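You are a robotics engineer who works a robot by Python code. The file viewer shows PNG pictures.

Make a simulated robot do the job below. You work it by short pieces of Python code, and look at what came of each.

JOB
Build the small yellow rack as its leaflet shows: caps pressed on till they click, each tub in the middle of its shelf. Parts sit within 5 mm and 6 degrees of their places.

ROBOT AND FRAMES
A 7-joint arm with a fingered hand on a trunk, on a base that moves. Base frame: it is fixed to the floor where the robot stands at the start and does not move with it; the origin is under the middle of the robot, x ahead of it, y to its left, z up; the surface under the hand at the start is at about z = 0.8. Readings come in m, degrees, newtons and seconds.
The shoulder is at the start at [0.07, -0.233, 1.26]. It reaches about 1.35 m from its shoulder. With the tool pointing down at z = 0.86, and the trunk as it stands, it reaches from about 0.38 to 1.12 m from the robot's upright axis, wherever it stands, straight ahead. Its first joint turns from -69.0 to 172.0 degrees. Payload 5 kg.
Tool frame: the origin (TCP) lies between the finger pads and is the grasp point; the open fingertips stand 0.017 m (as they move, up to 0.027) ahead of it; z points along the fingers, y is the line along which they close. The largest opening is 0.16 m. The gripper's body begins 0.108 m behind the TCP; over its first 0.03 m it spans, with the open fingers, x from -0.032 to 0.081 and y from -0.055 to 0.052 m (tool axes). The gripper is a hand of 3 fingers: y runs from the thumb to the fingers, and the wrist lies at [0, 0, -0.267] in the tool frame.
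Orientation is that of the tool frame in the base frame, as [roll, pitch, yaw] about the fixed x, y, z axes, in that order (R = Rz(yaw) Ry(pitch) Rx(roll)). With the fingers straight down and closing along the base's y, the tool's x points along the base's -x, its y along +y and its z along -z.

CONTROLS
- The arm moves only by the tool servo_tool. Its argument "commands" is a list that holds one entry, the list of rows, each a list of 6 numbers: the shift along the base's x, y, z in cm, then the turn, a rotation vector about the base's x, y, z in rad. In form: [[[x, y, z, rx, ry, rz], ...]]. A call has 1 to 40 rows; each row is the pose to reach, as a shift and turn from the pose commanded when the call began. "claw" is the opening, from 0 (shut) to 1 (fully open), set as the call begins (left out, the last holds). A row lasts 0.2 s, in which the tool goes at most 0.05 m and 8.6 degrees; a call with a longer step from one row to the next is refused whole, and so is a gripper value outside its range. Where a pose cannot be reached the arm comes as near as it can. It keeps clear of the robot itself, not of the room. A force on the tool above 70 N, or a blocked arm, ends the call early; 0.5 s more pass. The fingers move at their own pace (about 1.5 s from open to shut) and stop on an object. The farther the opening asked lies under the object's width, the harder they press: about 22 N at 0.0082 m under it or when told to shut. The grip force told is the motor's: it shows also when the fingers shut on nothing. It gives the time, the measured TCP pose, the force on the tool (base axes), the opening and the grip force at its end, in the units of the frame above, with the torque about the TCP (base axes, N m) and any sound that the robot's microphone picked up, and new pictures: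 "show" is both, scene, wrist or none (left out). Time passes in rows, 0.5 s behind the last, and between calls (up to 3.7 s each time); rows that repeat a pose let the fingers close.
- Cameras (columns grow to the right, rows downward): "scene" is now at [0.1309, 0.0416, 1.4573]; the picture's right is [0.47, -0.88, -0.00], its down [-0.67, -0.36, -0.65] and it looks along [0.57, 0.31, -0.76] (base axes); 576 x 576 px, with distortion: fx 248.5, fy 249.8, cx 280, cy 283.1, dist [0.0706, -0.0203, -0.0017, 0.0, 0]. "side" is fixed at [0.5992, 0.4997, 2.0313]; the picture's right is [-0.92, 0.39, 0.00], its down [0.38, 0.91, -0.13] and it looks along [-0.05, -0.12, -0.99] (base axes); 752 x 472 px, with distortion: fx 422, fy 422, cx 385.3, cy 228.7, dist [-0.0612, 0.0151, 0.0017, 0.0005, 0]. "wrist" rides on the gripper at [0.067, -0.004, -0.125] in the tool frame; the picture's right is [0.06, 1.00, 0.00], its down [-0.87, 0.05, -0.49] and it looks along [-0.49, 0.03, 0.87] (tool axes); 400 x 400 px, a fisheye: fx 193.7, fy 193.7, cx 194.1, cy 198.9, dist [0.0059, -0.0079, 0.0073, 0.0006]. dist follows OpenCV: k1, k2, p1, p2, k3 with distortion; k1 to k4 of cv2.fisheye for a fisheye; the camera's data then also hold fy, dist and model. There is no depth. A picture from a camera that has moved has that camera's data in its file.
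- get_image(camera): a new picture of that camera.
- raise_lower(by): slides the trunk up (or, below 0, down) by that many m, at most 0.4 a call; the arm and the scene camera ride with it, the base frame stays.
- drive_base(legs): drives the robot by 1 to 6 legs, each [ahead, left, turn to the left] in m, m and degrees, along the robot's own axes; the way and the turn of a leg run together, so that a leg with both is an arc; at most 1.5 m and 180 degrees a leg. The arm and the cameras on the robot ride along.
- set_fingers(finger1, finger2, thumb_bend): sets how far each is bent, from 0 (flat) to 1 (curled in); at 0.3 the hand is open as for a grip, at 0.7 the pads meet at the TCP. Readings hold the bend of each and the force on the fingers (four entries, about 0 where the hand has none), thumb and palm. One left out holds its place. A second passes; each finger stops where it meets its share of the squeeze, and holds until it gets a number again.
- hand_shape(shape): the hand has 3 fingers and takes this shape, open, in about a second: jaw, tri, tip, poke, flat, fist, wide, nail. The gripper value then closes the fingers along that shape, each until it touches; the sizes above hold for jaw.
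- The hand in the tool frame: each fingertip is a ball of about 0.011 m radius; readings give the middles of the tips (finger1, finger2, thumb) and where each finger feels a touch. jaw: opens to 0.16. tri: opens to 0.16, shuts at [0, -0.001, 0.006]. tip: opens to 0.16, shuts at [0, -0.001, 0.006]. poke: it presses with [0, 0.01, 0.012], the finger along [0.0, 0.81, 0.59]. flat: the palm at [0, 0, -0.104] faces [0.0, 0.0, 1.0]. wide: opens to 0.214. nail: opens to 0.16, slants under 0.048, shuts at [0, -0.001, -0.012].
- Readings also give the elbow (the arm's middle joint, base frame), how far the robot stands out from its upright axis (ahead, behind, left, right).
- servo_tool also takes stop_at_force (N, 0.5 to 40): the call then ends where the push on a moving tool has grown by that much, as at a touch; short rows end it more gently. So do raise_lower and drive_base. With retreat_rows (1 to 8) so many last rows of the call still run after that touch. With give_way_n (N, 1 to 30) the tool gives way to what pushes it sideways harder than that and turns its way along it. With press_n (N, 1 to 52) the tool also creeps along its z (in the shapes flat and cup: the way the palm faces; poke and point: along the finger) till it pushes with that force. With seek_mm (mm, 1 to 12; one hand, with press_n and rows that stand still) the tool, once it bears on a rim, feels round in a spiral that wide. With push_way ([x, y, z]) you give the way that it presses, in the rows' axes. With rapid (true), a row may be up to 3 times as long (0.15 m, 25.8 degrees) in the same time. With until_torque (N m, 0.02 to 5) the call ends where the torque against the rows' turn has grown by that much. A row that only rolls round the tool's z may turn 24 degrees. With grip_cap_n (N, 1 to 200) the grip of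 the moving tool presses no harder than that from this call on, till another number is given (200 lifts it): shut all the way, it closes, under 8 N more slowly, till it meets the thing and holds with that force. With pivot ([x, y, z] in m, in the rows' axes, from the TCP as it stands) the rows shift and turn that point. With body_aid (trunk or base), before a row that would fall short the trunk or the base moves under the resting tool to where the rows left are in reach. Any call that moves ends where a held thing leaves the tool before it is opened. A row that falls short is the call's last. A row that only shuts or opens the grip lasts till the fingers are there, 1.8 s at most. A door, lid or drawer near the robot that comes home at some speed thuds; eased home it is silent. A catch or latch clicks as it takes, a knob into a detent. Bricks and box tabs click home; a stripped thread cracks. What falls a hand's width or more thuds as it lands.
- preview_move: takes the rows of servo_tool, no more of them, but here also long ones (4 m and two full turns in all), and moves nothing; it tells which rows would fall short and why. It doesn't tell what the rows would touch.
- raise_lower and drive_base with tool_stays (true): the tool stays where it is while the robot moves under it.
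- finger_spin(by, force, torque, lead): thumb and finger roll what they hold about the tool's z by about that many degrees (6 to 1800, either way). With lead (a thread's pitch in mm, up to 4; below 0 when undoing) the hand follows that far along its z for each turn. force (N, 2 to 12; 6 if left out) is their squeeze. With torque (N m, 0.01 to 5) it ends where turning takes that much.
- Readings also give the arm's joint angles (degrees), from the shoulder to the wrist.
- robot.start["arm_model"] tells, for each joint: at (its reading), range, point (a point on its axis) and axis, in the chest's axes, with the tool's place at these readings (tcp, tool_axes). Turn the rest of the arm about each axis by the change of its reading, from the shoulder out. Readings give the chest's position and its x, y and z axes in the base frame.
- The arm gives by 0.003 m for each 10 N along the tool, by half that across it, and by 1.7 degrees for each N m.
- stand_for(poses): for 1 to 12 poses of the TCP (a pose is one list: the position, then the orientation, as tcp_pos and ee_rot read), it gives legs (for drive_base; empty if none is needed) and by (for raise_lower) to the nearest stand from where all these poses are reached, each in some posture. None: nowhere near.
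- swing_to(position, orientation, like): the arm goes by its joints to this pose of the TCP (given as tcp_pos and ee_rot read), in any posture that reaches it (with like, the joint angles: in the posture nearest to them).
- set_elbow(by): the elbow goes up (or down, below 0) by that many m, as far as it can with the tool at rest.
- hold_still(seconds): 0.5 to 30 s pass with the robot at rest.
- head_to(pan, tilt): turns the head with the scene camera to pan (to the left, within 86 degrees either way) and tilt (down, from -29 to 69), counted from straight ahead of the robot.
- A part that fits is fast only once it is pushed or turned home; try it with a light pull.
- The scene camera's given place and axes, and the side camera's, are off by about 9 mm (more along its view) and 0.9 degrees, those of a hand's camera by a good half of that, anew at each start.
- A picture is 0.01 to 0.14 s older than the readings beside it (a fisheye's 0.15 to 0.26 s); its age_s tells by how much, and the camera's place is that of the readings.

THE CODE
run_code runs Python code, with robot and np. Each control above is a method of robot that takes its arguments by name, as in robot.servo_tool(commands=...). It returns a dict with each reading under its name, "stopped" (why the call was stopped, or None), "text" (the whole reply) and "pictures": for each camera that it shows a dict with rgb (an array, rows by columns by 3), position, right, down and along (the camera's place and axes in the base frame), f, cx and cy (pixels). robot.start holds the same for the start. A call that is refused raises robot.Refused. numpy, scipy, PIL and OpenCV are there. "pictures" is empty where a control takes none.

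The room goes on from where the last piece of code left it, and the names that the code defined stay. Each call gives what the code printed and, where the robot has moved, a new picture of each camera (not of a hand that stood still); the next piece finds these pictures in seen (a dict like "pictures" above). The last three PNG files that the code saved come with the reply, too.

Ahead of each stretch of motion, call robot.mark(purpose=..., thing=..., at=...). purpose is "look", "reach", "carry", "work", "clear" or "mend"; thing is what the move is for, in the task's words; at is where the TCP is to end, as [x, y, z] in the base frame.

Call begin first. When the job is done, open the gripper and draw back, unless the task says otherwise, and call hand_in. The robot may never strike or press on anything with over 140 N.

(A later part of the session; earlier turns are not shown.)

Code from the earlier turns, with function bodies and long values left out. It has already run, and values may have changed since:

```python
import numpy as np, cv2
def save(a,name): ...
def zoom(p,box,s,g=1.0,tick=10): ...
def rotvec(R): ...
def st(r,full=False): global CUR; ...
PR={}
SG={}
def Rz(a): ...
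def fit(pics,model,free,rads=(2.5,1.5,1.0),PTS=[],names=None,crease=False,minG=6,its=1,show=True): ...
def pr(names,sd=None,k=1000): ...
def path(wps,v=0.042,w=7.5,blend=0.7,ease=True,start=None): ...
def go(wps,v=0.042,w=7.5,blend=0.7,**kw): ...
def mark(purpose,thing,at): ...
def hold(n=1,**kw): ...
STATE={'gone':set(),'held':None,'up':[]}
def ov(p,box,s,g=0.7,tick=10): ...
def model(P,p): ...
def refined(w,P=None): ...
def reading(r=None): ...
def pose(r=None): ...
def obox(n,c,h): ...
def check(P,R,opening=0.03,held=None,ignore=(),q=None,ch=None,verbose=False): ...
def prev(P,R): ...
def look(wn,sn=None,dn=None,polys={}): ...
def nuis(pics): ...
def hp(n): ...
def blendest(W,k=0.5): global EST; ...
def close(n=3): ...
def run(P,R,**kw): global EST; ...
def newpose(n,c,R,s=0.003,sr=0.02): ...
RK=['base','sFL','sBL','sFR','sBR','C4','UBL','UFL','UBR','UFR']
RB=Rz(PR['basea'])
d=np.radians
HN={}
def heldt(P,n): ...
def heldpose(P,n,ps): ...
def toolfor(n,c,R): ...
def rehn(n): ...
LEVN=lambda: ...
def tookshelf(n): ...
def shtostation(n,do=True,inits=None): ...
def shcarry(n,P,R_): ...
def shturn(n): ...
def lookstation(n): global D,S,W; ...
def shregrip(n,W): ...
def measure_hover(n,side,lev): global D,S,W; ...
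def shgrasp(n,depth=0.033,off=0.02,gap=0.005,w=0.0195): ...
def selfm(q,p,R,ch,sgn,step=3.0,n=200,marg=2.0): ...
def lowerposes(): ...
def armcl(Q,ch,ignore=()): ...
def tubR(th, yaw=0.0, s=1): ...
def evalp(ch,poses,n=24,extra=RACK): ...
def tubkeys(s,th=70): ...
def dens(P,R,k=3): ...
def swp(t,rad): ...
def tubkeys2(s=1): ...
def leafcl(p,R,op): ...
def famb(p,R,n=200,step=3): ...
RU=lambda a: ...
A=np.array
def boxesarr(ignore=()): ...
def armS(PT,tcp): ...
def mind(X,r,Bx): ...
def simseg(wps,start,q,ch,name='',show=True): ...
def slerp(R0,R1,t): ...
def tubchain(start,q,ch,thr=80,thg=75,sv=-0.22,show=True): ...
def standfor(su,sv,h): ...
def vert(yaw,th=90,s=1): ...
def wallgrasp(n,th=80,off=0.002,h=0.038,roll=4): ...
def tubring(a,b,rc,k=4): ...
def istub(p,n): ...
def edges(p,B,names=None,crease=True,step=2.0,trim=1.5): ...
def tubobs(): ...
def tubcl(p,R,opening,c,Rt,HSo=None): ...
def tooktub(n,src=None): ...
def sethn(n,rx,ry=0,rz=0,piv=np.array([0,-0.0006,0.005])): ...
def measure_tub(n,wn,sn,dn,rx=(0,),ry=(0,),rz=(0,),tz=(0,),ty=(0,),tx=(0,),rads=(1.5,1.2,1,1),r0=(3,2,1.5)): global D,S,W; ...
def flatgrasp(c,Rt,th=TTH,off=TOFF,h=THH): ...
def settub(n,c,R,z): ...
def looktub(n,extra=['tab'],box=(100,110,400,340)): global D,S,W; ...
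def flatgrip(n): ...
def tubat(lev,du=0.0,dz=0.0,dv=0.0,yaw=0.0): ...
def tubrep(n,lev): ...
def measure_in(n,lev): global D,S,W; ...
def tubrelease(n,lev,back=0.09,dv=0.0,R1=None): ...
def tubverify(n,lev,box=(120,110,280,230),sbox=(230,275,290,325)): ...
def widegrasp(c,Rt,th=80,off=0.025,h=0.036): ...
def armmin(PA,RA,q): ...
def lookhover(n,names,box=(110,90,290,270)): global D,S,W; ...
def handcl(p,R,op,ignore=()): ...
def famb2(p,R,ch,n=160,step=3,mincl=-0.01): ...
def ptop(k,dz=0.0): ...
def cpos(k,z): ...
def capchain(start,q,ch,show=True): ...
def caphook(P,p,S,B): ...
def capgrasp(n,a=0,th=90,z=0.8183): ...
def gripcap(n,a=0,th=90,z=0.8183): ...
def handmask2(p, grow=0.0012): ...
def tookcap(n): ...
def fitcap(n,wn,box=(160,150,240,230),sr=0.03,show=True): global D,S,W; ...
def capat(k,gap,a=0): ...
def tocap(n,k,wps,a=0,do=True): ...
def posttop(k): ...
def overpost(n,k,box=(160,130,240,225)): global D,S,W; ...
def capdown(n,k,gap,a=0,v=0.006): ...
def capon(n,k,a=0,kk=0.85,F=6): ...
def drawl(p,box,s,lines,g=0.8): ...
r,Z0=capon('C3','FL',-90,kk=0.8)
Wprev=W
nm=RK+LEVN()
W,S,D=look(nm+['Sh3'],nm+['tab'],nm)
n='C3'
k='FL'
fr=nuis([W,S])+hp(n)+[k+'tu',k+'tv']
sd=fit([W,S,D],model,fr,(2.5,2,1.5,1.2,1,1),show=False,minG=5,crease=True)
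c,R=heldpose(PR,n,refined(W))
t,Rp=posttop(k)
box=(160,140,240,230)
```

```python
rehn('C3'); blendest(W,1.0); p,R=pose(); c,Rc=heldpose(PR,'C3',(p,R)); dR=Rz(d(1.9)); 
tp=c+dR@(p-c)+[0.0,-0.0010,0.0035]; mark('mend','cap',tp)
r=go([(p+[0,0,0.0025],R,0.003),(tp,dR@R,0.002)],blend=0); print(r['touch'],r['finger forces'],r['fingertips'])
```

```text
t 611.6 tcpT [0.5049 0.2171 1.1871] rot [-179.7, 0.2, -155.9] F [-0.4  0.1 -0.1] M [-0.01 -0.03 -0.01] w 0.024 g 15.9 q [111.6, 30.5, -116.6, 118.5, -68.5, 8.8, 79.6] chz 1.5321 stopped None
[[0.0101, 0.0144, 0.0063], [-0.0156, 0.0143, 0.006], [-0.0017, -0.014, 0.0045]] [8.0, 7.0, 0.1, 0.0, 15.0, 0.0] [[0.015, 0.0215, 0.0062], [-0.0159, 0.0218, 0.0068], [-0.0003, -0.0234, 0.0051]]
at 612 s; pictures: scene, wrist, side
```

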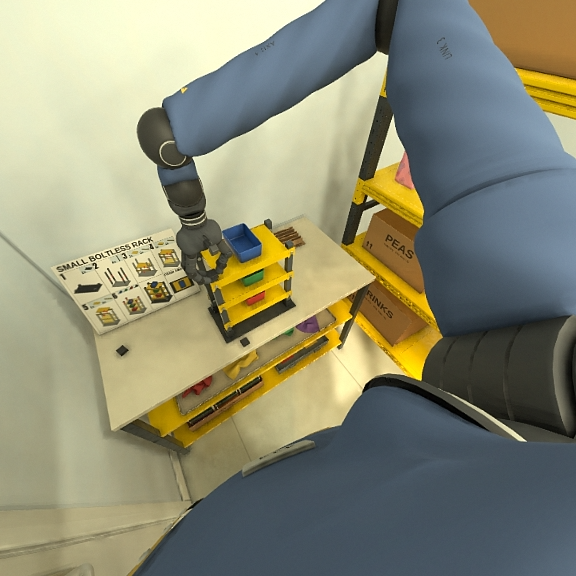

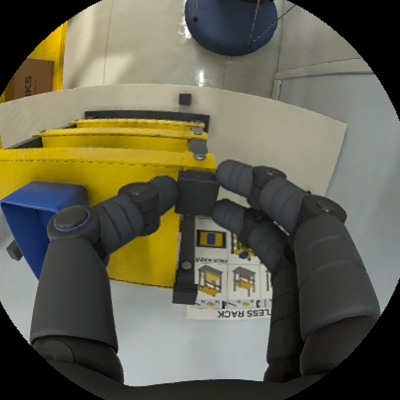

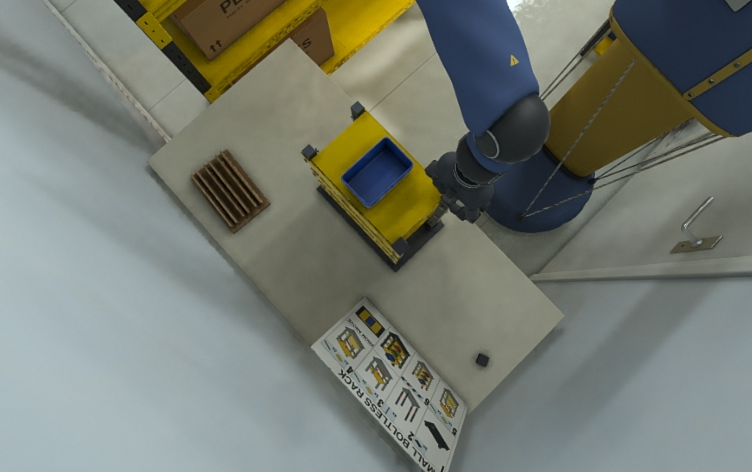

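```python
def overpost2(n,k,a,box=(160,140,240,230),st_=0.0008,sr=0.03):
    global W,S,D,Wprev
    Wprev=W; rehn(n); nm=RK+LEVN(); W,S,D=look(nm+['Sh3'],nm+['tab'],nm); handmask2(W); sethn(n,0)
    for i in range(3): SG[f"{W['id']}_{i}"]=(0,0.002); SG[f'{n}h{i}']=(0,st_); SG[f'{n}h{i+3}']=(0,sr)
    fit([W,S],model,nuis([W,S]),(3,2,1.5),show=False,minG=10,crease=True); W['names']=W['names']+['H']
    for s in ('tu','tv'): SG[k+s]=(PR[k+s],0.004)
    fr=nuis([W,S])+hp(n)+[k+'tu',k+'tv']; sd=fit([W,S,D],model,fr,(2,1.5,1.2,1,1),show=False,minG=5,crease=True); pr(fr[:6]+fr[12:],sd[:6].tolist()+sd[12:].tolist()) if isinstance(sd,np.ndarray) else pr(fr,sd)
    c,R=heldpose(PR,n,refined(W)); t,Rp=posttop(k); print('tool',refined(W)[0].round(4),'rd',reading()[0].round(4),'est',pose()[0].round(4)); print('post top',t.round(4)); print('cap-post mm',((c-t-[0,0,PR['cH']/2])*1000).round(1),'rot',np.degrees(rotvec(R@Rz(d(-a))@Rp.T)).round(1),'in tool',heldt(PR,n).round(4))
    save(ov(W,box,10,0.5),'a.png'); save(np.hstack([zoom(Wprev,box,8,0.45),zoom(W,box,8,0.45)]),'b.png')
overpost2('C3','FL',-90); print(model(PR,W)['UFL'][2],PR['cW'],PR['cH'])
```

```text
W115_0=-0.8±0.2  W115_1=-0.9±0.2  W115_2=3.7±0.3  W115_3=3.0±0.6  W115_4=-1.3±0.9  W115_5=2.0±0.7  S115_0=0.1±0.4  S115_1=0.1±0.4  S115_2=-0.0±0.4  S115_3=0.1±0.4  S115_4=0.2±0.4  S115_5=-0.4±0.6  C3h0=0.3±0.4  C3h1=-0.0±0.2  C3h2=0.5±0.6  C3h3=4.6±25.1  C3h4=11.7±25.7  C3h5=-3.4±13.0  FLtu=2.7±1.2  FLtv=0.0±3.1
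tool [0.5072 0.2174 1.1835] rd [0.5049 0.2171 1.1871] est [0.5063 0.2183 1.1868]
post top [0.5102 0.2195 1.1672]
cap-post mm [-0.6 -1.  -0.3] rot [ 2.  -1.   0.1] in tool [-0.0025  0.0011  0.01  ]
[0.0106 0.0106 0.1794] 0.028582300610883335 0.01331514134615278
at 612 s; pictures: a.png, b.png
```

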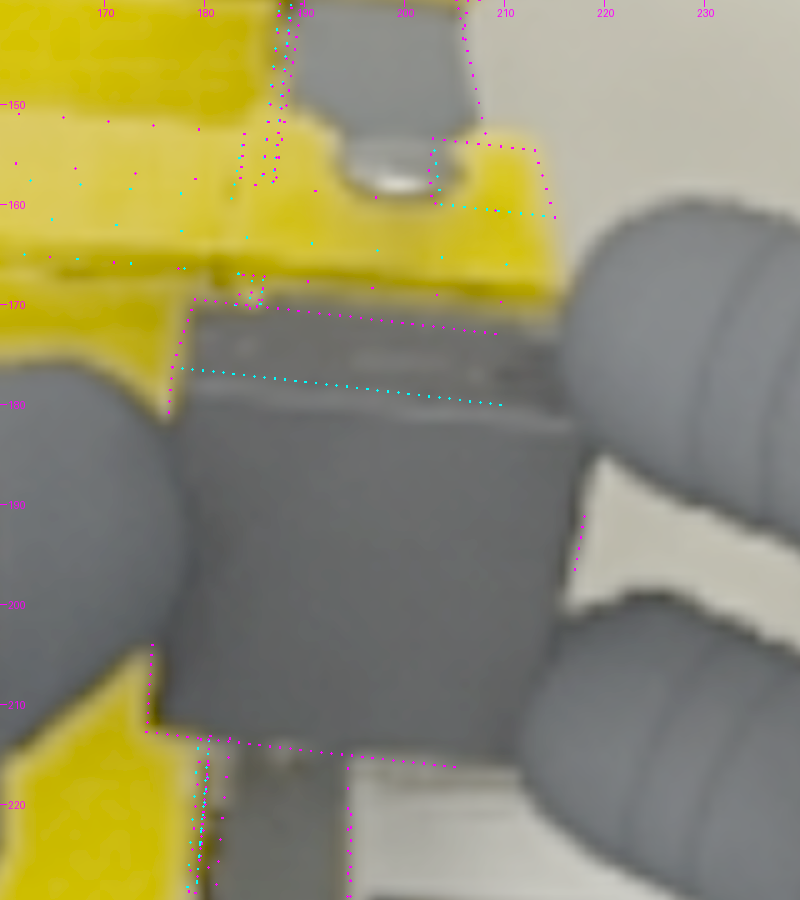

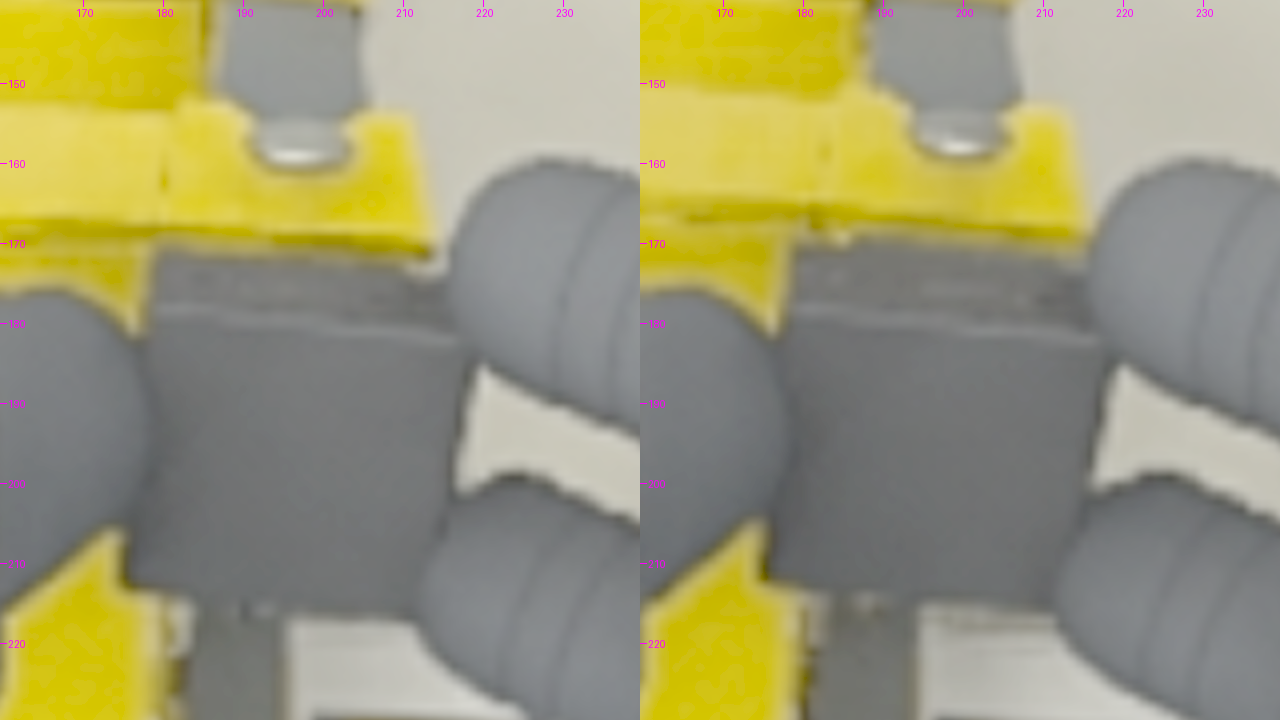

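```python
rehn('C3'); blendest(W,1.0); p,R=pose(); z1=reading()[0][2]
a1=p+[0.0004,0.0009,0]; mark('work','cap',a1-[0,0,0.0085])
r=go([(a1,R,0.002),(a1-[0,0,0.014],R,0.003)],blend=0,stop_at_force=4); print('down mm',round((z1-reading()[0][2])*1000,1),r['touch'],r['finger forces'])
```

```text
t 613.4 tcpT [0.5052 0.2188 1.1762] rot [-179.8, 0.0, -155.9] F [ 0.2 -0.1  0.5] M [0.08 0.   0.03] w 0.024 g 21.7 q [110.7, 30.3, -116.6, 118.2, -68.4, 8.1, 79.6] chz 1.532 stopped stopped in row 6: the force on the tool changed by as much as was asked; the commanded pose now lies on the row's line, as far along as the tool got
   heard snap
   >> heard: snap
down mm 10.9 [[0.0108, 0.0153, 0.0062], [-0.0154, 0.0139, 0.0058], [-0.0013, -0.0144, 0.0054]] [9.9, 10.4, 0.0, 0.0, 20.1, 0.0]
at 613 s; pictures: scene, wrist, side
```

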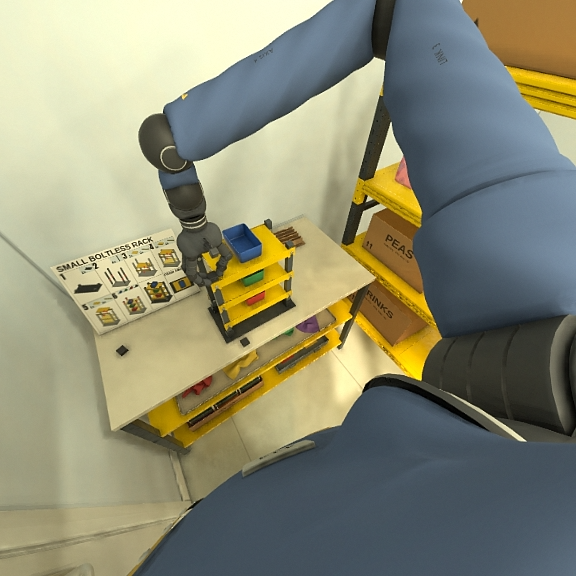

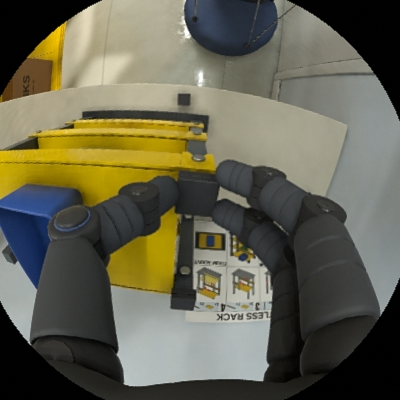

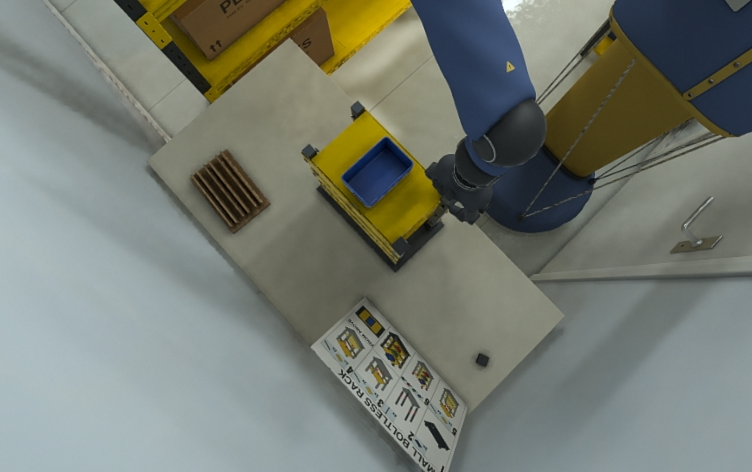

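```python
overpost2('C3','FL',-90)
```

```text
W116_0=0.6±0.2  W116_1=1.3±0.1  W116_2=2.6±0.3  W116_3=1.6±0.5  W116_4=-0.5±0.9  W116_5=-0.8±0.6  S116_0=-0.1±0.4  S116_1=-0.1±0.4  S116_2=-0.2±0.4  S116_3=0.1±0.4  S116_4=0.1±0.4  S116_5=-0.6±0.6  C3h0=-0.1±0.4  C3h1=0.1±0.2  C3h2=-0.1±0.6  C3h3=-2.3±24.9  C3h4=5.2±26.1  C3h5=4.8±14.8  FLtu=2.8±1.2  FLtv=-1.0±3.2
tool [0.5077 0.2192 1.1756] rd [0.5052 0.2188 1.1762] est [0.5052 0.2188 1.1762]
post top [0.5099 0.2195 1.1672]
cap-post mm [ 0.3  1.  -8.2] rot [ 2.2 -0.6 -0.2] in tool [-0.0025  0.0012  0.0099]
at 613 s; pictures: a.png, b.png
```

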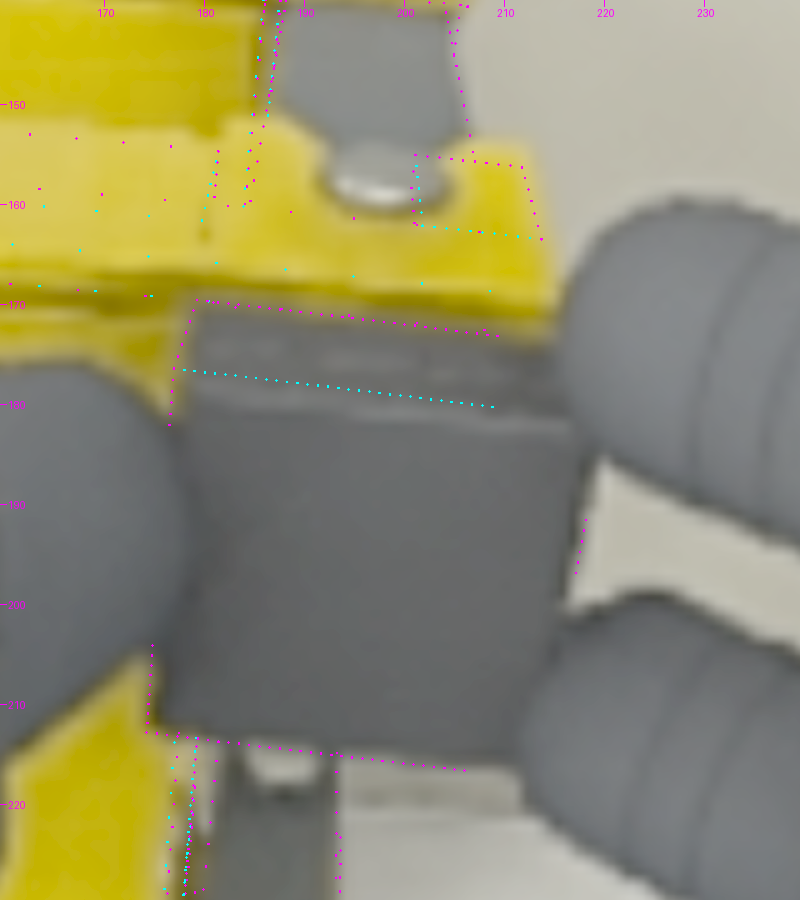

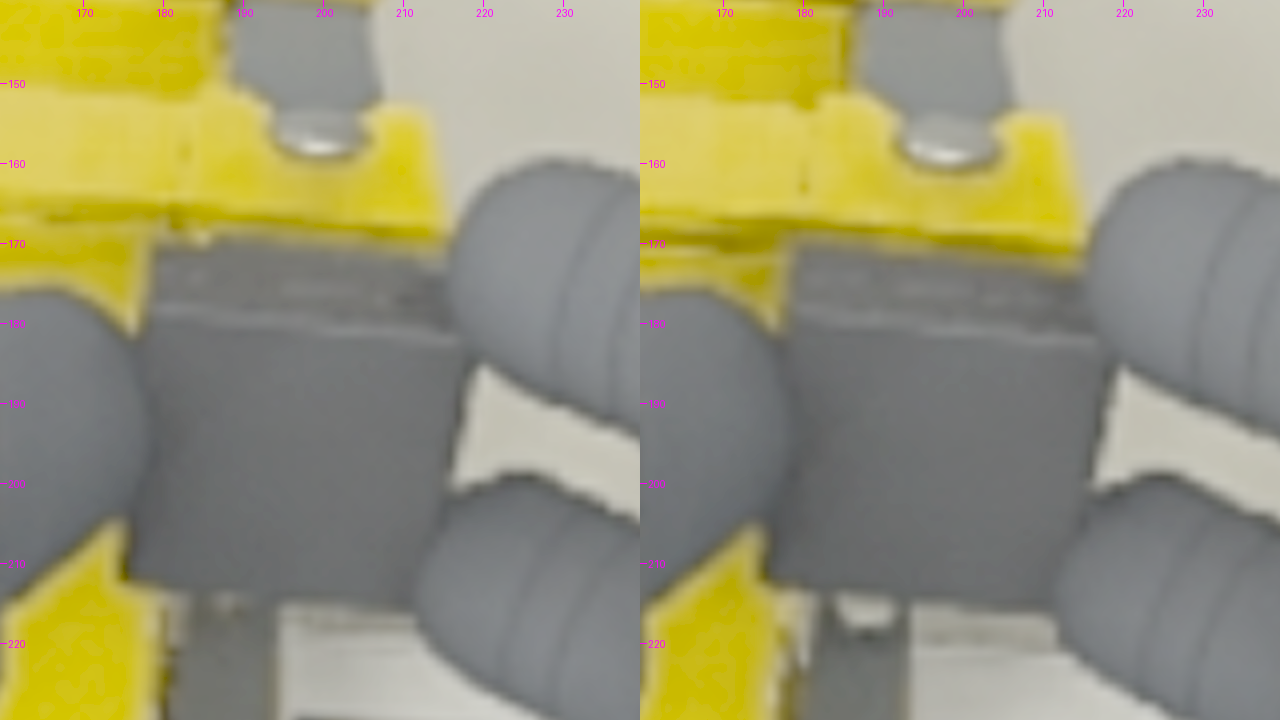

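```python
def presshome(F=10):
    p,R=pose(); z1=reading()[0][2]; mark('work','cap',p-[0,0,0.001])
    r=go([(p-[0,0,0.005],R,0.0025)],blend=0,stop_at_force=F); print('sank mm',round((z1-reading()[0][2])*1000,1),r['touch'],r['finger forces']); return r
presshome()
n='C1'; g,Rg=capgrasp(n,0); p,R=pose(); hv=cpos(n,0.851); hv[:2]=g[:2]
P,R_=path([(p+[0,0,0.02],R,0.014),(p+[0,0.004,0.05],R,0.025),((0.53,0.34,1.20),slerp(R,Rg,0.2)),((0.635,0.53,1.0),slerp(R,Rg,0.85)),(hv+[-0.004,-0.006,0.06],Rg),(hv,Rg,0.022)],v=0.042,blend=0.9)
check(P[3:],R_[3:],0.046); print(armmin(P,R_,np.array(CUR['joint angles']))); prev(P,R_)
```

```text
t 614.9 tcpT [0.5053 0.219  1.1757] rot [-179.7, 0.0, -156.1] F [-0.  -0.6  3. ] M [0.04 0.04 0.06] w 0.0244 g 22.3 q [110.6, 30.3, -116.5, 118.1, -68.5, 8.0, 79.6] chz 1.532 stopped stopped in row 2: the force on the tool changed by as much as was asked; the commanded pose now lies on the row's line, as far along as the tool got
sank mm 0.5 [[0.01, 0.014, 0.006], [-0.0151, 0.0144, 0.0063], [-0.0008, -0.0144, 0.0043]] [10.5, 11.1, 0.1, 0.0, 21.6, 0.1]
rows 18 ik True margin (3, 2) qend [  81.  -20. -130.   46.  -56.   17.   49.] elbow [0.43 0.31 1.42]
   [(('hand', 'C1'), (0.023, 17)), (('hand', 'walll'), (0.028, 17)), (('hand', 'UFL'), (0.034, 1)), (('hand', 'table'), (0.034, 17)), (('hand', 'hB4'), (0.05, 0)), (('hand', 'sSh3'), (0.05, 0)), (('arm', 'walll'), (0.05, 17))]
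(array([  80.,  -20., -131.,   46.,  -56.,   18.,   48.]), np.float64(0.05), 'walll', np.int64(20), np.float64(0.0))
every row is in reach
at 615 s; pictures: scene, wrist, side
```

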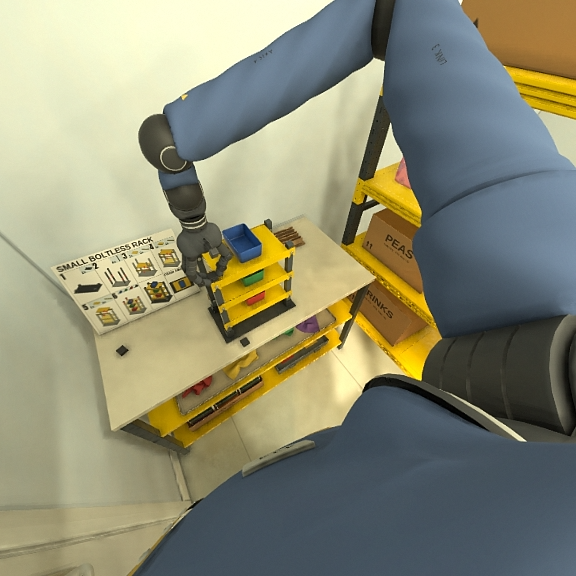

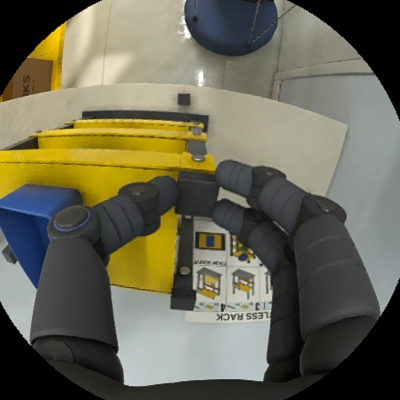

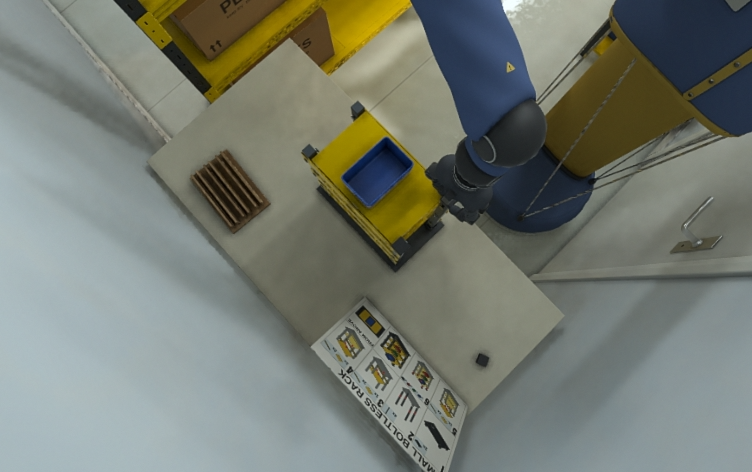

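```python
t,Rp=posttop('FL'); newpose('C3s',t+[0,0,PR['cH']/2-0.0085],RB); STATE['held']=None; STATE['set'].append('C3'); obox('cFL',ptop('FL',-0.002),(0.016,0.016,0.007))
mark('clear','cap',p+[0,0,0.05]); r=hold(1,claw=0.29)
mark('reach','cap',hv); r=run(P,R_)
```

```text
t 616.1 tcpT [0.5041 0.2176 1.1769] rot [-179.7, 0.0, -156.1] F [ 0.7 -1.1  0. ] M [0.01 0.02 0.02] w 0.0461 g 0.0 q [110.5, 30.3, -116.5, 118.1, -68.5, 7.9, 79.7] chz 1.5321 stopped None
   mean force [0.1, 0.09, 1.32]
t 621.3 tcpT [0.671  0.5987 0.8499] rot [180.0, 0.0, -135.9] F [ 0.  -0.4 -0.3] M [-0.03  0.01  0.  ] w 0.0463 g 0.0 q [78.3, -16.9, -121.5, 46.3, -61.4, 10.0, 43.3] chz 1.5329 stopped None
at 621 s; pictures: scene, wrist, side
```

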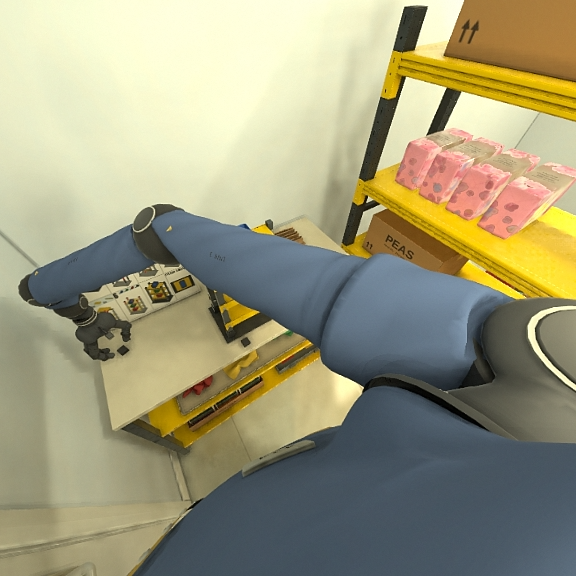

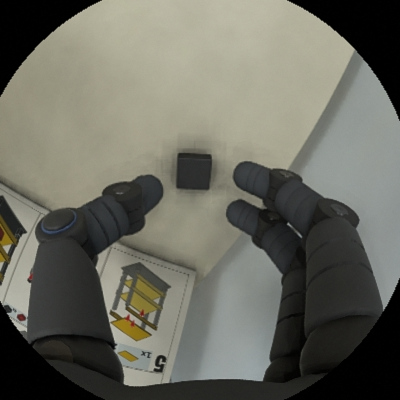

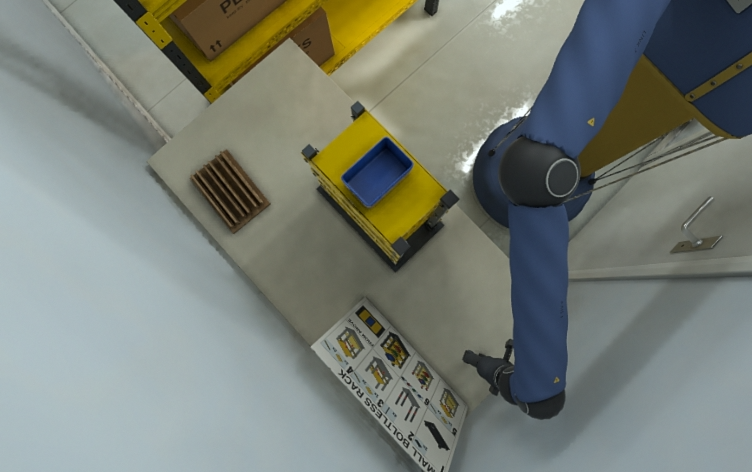

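```python
nm=RK+LEVN(); W,S,D=look(['C1','tab'],['tab']+nm,nm+['tab']); handmask2(W)
for i in range(3): SG[f"{W['id']}_{i}"]=(0,0.0015)
SG['C1u']=(PR['C1u'],0.002); SG['C1v']=(PR['C1v'],0.002); SG['C1a']=(PR['C1a'],0.03)
fr=nuis([W])+['C1u','C1v','C1a']; sd=fit([W],model,fr,(4,3,2,1.5,1,1),show=False,minG=8,crease=True); pr(fr,sd)
print('tool',refined(W)[0].round(4),'rd',reading()[0].round(4),'est',pose()[0].round(4))
save(ov(W,(140,130,260,230),8,0.5),'a.png'); save(ov(W,(0,0,400,260),2.5,0.7,tick=50),'b.png')
```

```text
W117_0=1.4±0.7  W117_1=0.1±0.9  W117_2=1.0±0.9  W117_3=-0.1±1.4  W117_4=0.3±1.5  W117_5=0.1±1.4  C1u=669.0±1.2  C1v=598.3±0.5  C1a=406.9±10.5
tool [0.6698 0.5999 0.851 ] rd [0.671  0.5987 0.8499] est [0.6686 0.5995 0.851 ]
at 621 s; pictures: a.png, b.png
```

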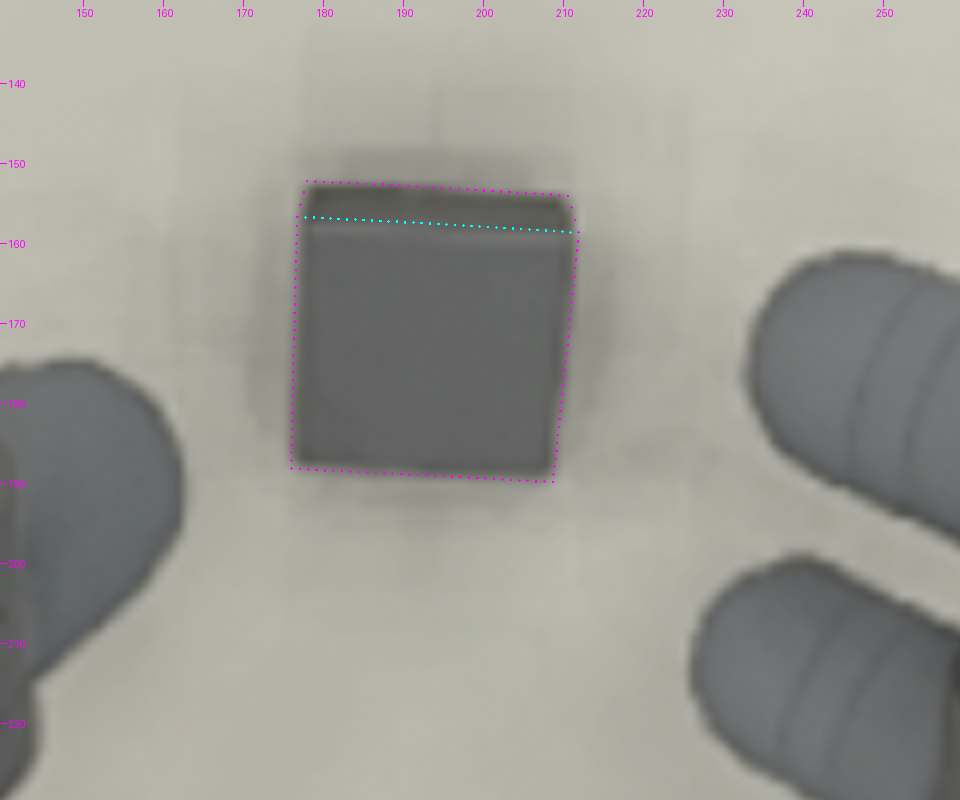

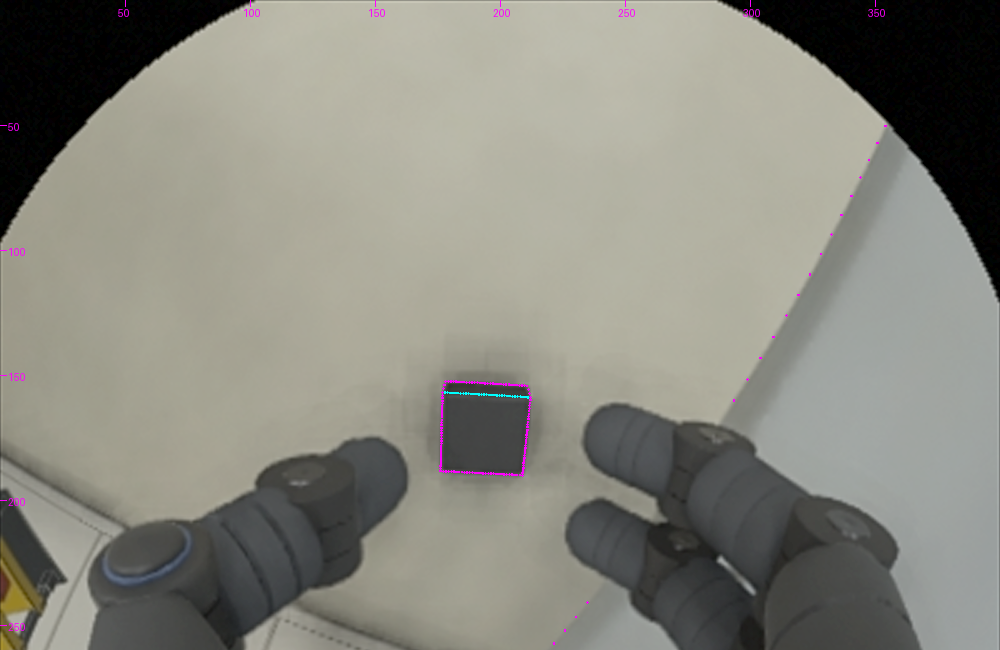

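```python
def gripcap(n,a=0,th=90,z=0.8186,bx=0.0008):
    blendest(W,0.95); g,Rg=capgrasp(n,a,th,z); g=g-Rg[:,0]*A([1,1,0])*bx; mark('reach','cap',g)
    r=go([(g+[0,0,0.012],Rg,0.012),(g+[0,0,0.004],Rg,0.006)],claw=0.245); r=go([(g,Rg)],v=0.003,blend=0,stop_at_force=2); print(g.round(4),r.get('touch'),r['finger forces'])
    r=close(1); print(r['fingertips']); return r
r=gripcap('C1')
```

```text
t 622.8 tcpT [0.6694 0.5972 0.8219] rot [180.0, 0.0, -135.9] F [-0.5 -0.2 -0.9] M [-0.02 -0.02  0.01] w 0.0393 g 0.0 q [75.8, -18.0, -122.8, 42.6, -60.3, 10.2, 41.6] chz 1.5329 stopped None
t 623.7 tcpT [0.6676 0.598  0.8192] rot [180.0, 0.0, -135.9] F [0.2 0.2 0.5] M [-0.    0.02  0.  ] w 0.0393 g 0.0 q [75.4, -18.2, -123.0, 42.1, -60.2, 10.2, 41.4] chz 1.5329 stopped None
[0.6694 0.5992 0.8186] [[0.0146, 0.0288, 0.0185], None, None] [0.8, 0.0, 0.0, 0.0, 0.0, 0.0]
t 625.1 tcpT [0.6676 0.598  0.8189] rot [180.0, 0.0, -135.9] F [ 0.1  0.2 -0.6] M [-0.01  0.03  0.02] w 0.0253 g 22.1 q [75.4, -18.2, -123.0, 42.1, -60.2, 10.2, 41.4] chz 1.5329 stopped None
   mean force [-0.19, 0.12, 0.47]
  touch [[0.0129, 0.0141, 0.0059], [-0.0148, 0.0143, 0.0059], [0.0005, -0.0154, 0.0044]] [10.4, 10.1, 0.1, 0.0, 20.7, 0.1]
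[[0.0149, 0.0215, 0.006], [-0.0145, 0.0216, 0.0067], [0.0, -0.0232, 0.0037]]
at 625 s; pictures: scene, wrist, side
```

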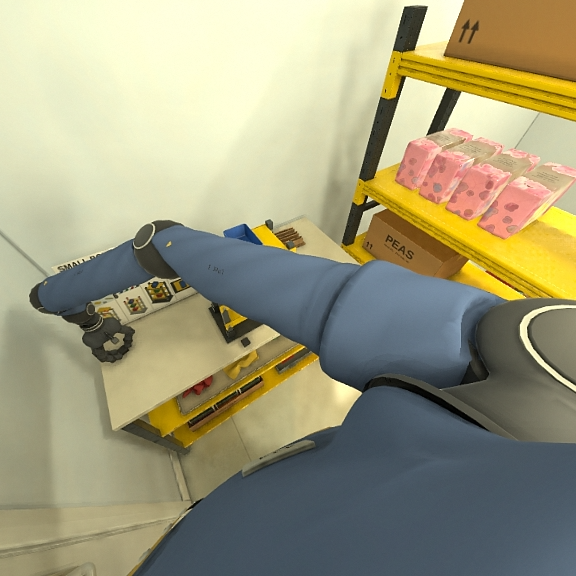

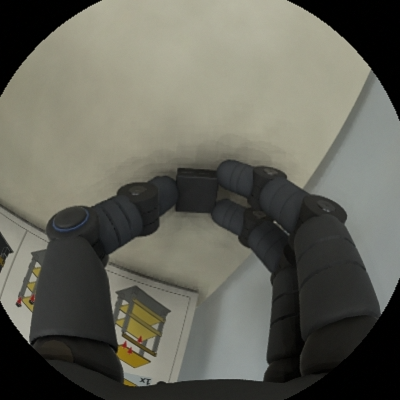

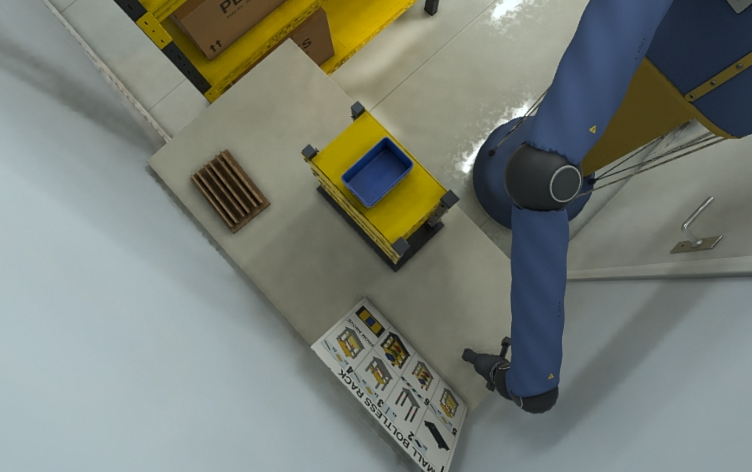

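```python
tookcap('C1'); fitcap('C1',['tab']); save(zoom(W,(160,150,240,230),11,0.5),'b.png')
P,R_=tocap('C1','BR',[((0.66,0.52,1.0),0.3),((0.655,0.36,1.20),0.8),((0.655,0.22,1.255),1),((0.654,0.03,1.255),1)],a=0,do=False)
```

```text
W118_0=0.6±1.0  W118_1=0.2±1.2  W118_2=-0.0±1.3  W118_3=0.2±1.4  W118_4=0.2±1.5  W118_5=0.2±1.3  C1h0=-1.0±0.4  C1h1=1.4±0.3  C1h2=-1.5±0.6  C1h3=2.6±24.6  C1h4=-0.9±26.5  C1h5=-0.7±15.0
tool [0.6687 0.5971 0.8191] rd [0.6676 0.598  0.8189] est [0.6694 0.5992 0.8186] cap [0.6686 0.5978 0.8086] [ 0.  -0.1 23.4] in tool [-0.0002  0.0006  0.0105]
rows 26 ik True margin (3, 5) qend [ 107.   47. -114.   92.  -78.   11.   41.] elbow [ 0.3  -0.28  1.64]
   [(('held', 'UBR'), (0.015, 25)), (('hand', 'UBR'), (0.019, 25)), (('hand', 'Tb'), (0.029, 20)), (('hand', 'hB5'), (0.032, 25)), (('hand', 'sSh3'), (0.032, 25)), (('held', 'hB5'), (0.032, 25)), (('held', 'sSh3'), (0.032, 25))]
(array([ 106.,   46., -112.,   92.,  -79.,   10.,   41.]), np.float64(0.05), 'walll', np.int64(0), np.float64(0.0))
every row is in reach
at 625 s; pictures: scene, wrist, side, a.png, b.png
```

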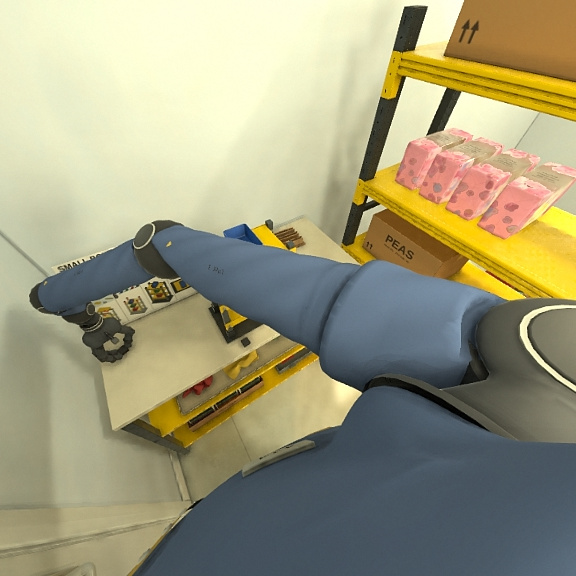

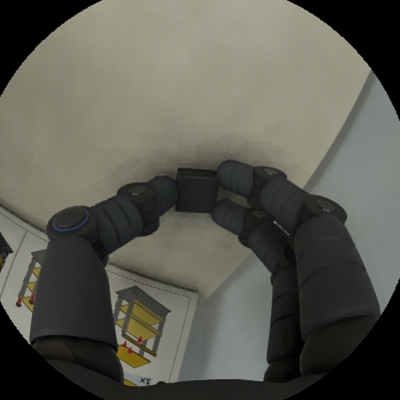

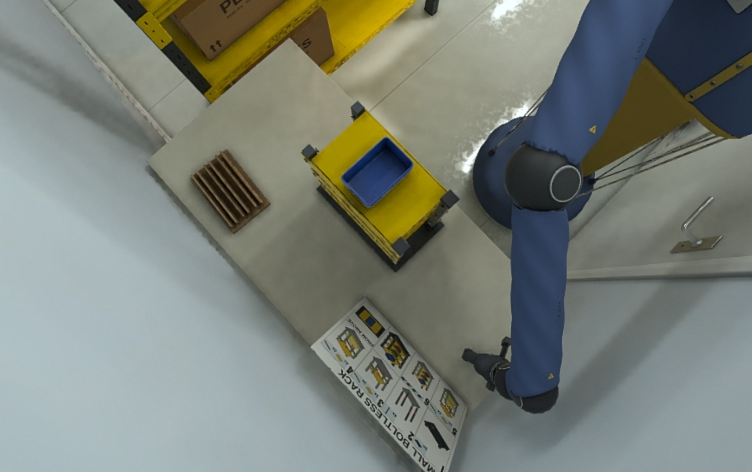

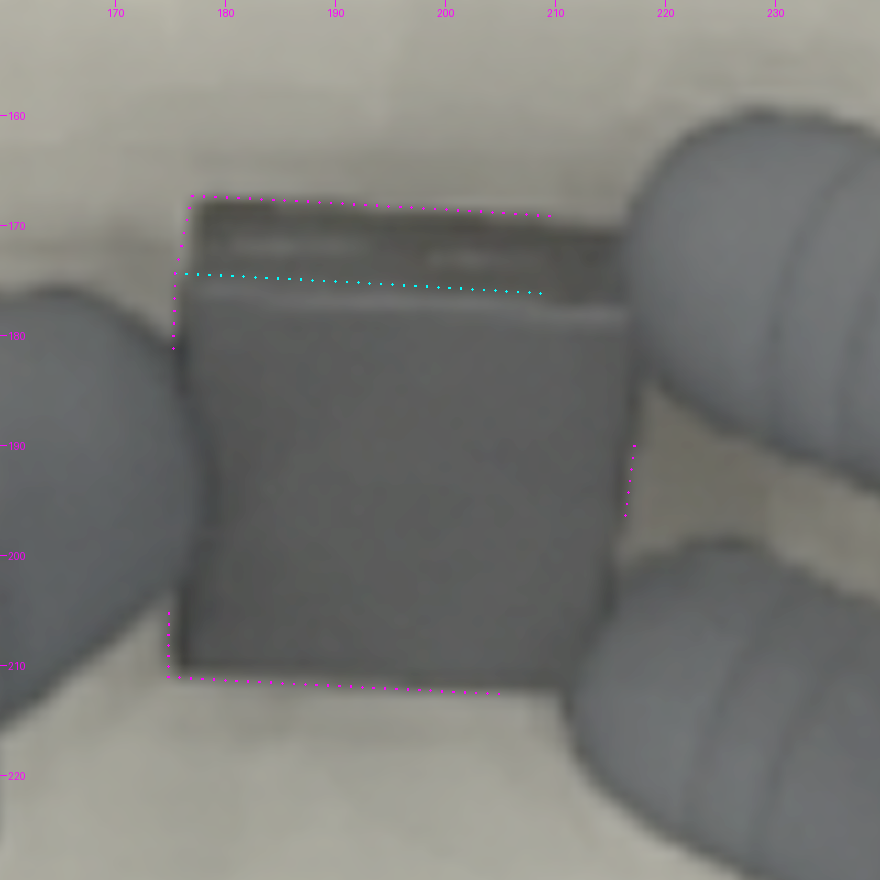

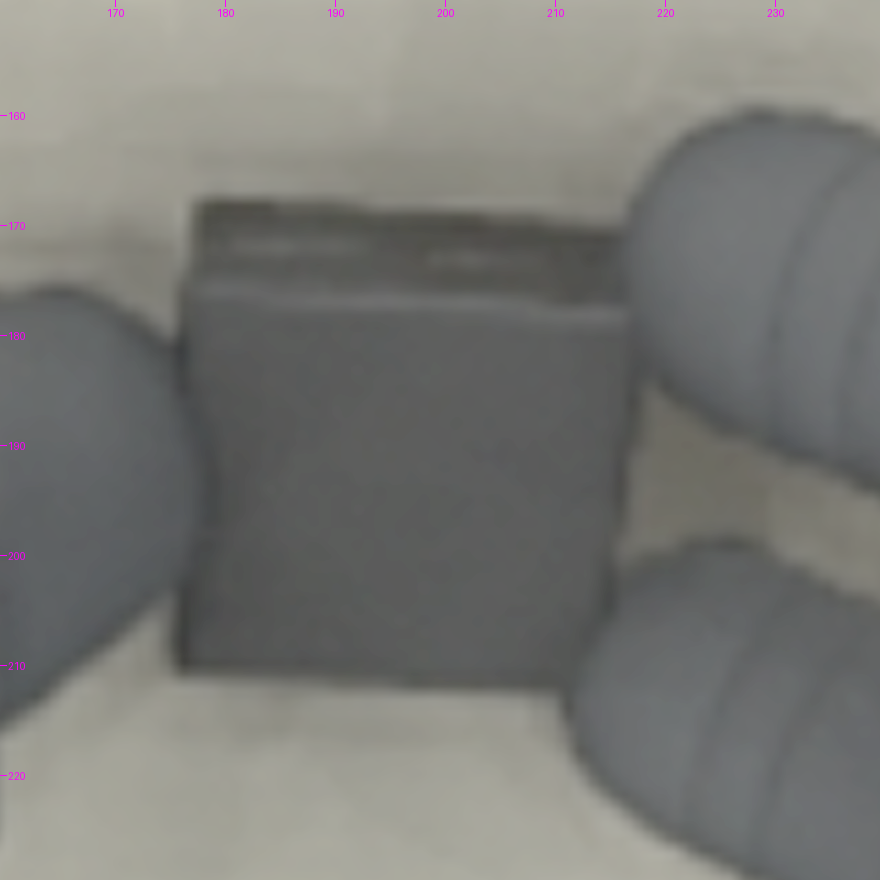

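```python
P,R_=tocap('C1','BR',[((0.66,0.52,1.0),0.3),((0.655,0.36,1.20),0.8),((0.655,0.22,1.26),1),((0.654,0.02,1.26),1)],a=0)
```

```text
rows 26 ik True margin (3, 5) qend [ 107.   47. -114.   92.  -78.   11.   41.] elbow [ 0.3  -0.28  1.64]
   [(('held', 'UBR'), (0.015, 25)), (('hand', 'UBR'), (0.019, 25)), (('hand', 'hB5'), (0.032, 25)), (('hand', 'sSh3'), (0.032, 25)), (('held', 'hB5'), (0.032, 25)), (('held', 'sSh3'), (0.032, 25)), (('hand', 'Tb'), (0.034, 20))]
(array([ 106.,   46., -113.,   92.,  -79.,   11.,   41.]), np.float64(0.05), 'walll', np.int64(0), np.float64(0.0))
every row is in reach
t 632.0 tcpT [ 0.652  -0.0619  1.2027] rot [-180.0, 0.0, -158.4] F [ 0.2  0.5 -0.2] M [ 0.02 -0.01 -0.01] w 0.0174 g 21.4 q [114.6, 44.0, -125.8, 94.2, -70.8, 15.6, 44.1] chz 1.5335 stopped None
   reading-est [-0.0013 -0.0023  0.0021] 0.35
[[0.0074, 0.0081, 0.005], [-0.0132, 0.0164, 0.0063], [-0.002, -0.0115, 0.0041]] [2.0, 17.7, 0.1, 0.0, 17.3, 0.0] [[0.0157, 0.0109, 0.0042], [-0.0145, 0.0216, 0.0067], [-0.0004, -0.0184, 0.0041]]
at 632 s; pictures: scene, wrist, side
```

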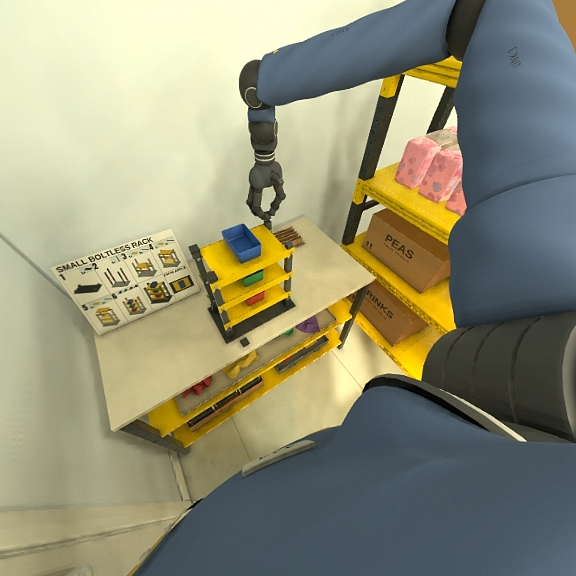

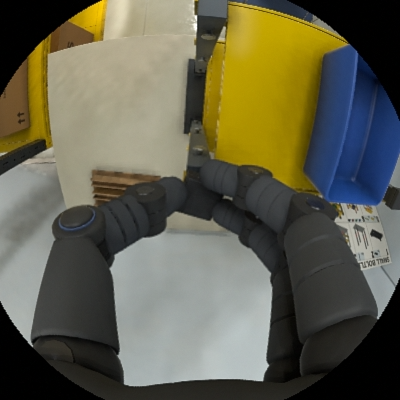

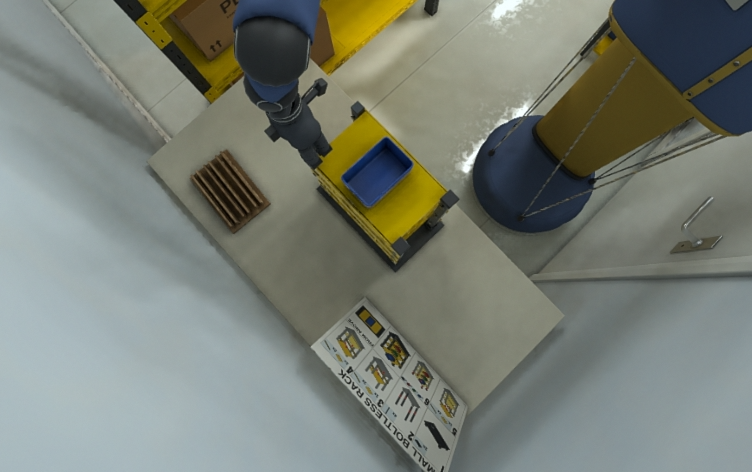

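```python
overpost2('C1','BR',0,box=(160,130,240,225),st_=0.0005,sr=0.015)
tp,Rt=toolfor('C1',*capat('BR',-0.0085,0)); check(tp[None],Rt[None],0.046,ignore=('UBR',))
```

```text
W119_0=-1.6±0.2  W119_1=-1.7±0.4  W119_2=0.8±0.2  W119_3=-0.0±1.3  W119_4=1.0±0.7  W119_5=0.5±1.0  S119_0=0.0±0.4  S119_1=-0.1±0.4  S119_2=-0.1±0.4  S119_3=0.2±0.4  S119_4=0.2±0.4  S119_5=-0.6±0.6  C1h0=-0.2±0.4  C1h1=0.1±0.5  C1h2=-0.1±0.4  C1h3=0.8±14.8  C1h4=-1.4±14.7  C1h5=-0.2±14.5  BRtu=-0.5±0.9  BRtv=-0.7±2.0
tool [ 0.6524 -0.0618  1.2002] rd [ 0.652  -0.0619  1.2027] est [ 0.6533 -0.0596  1.2006]
post top [ 0.6531 -0.0588  1.1669]
cap-post mm [-0.3 -2.3 16.3] rot [-0.2 -0.1  0.4] in tool [-0.0004  0.0007  0.0104]
rows 1 ik True margin (15, 5) qend [ 112.   44. -126.   93.  -69.   15.   44.] elbow [ 0.3  -0.27  1.67]
   [(('hand', 'hB5'), (0.008, 0)), (('hand', 'sSh3'), (0.008, 0)), (('hand', 'Tb'), (0.03, 0))]
at 632 s; pictures: a.png, b.png
```

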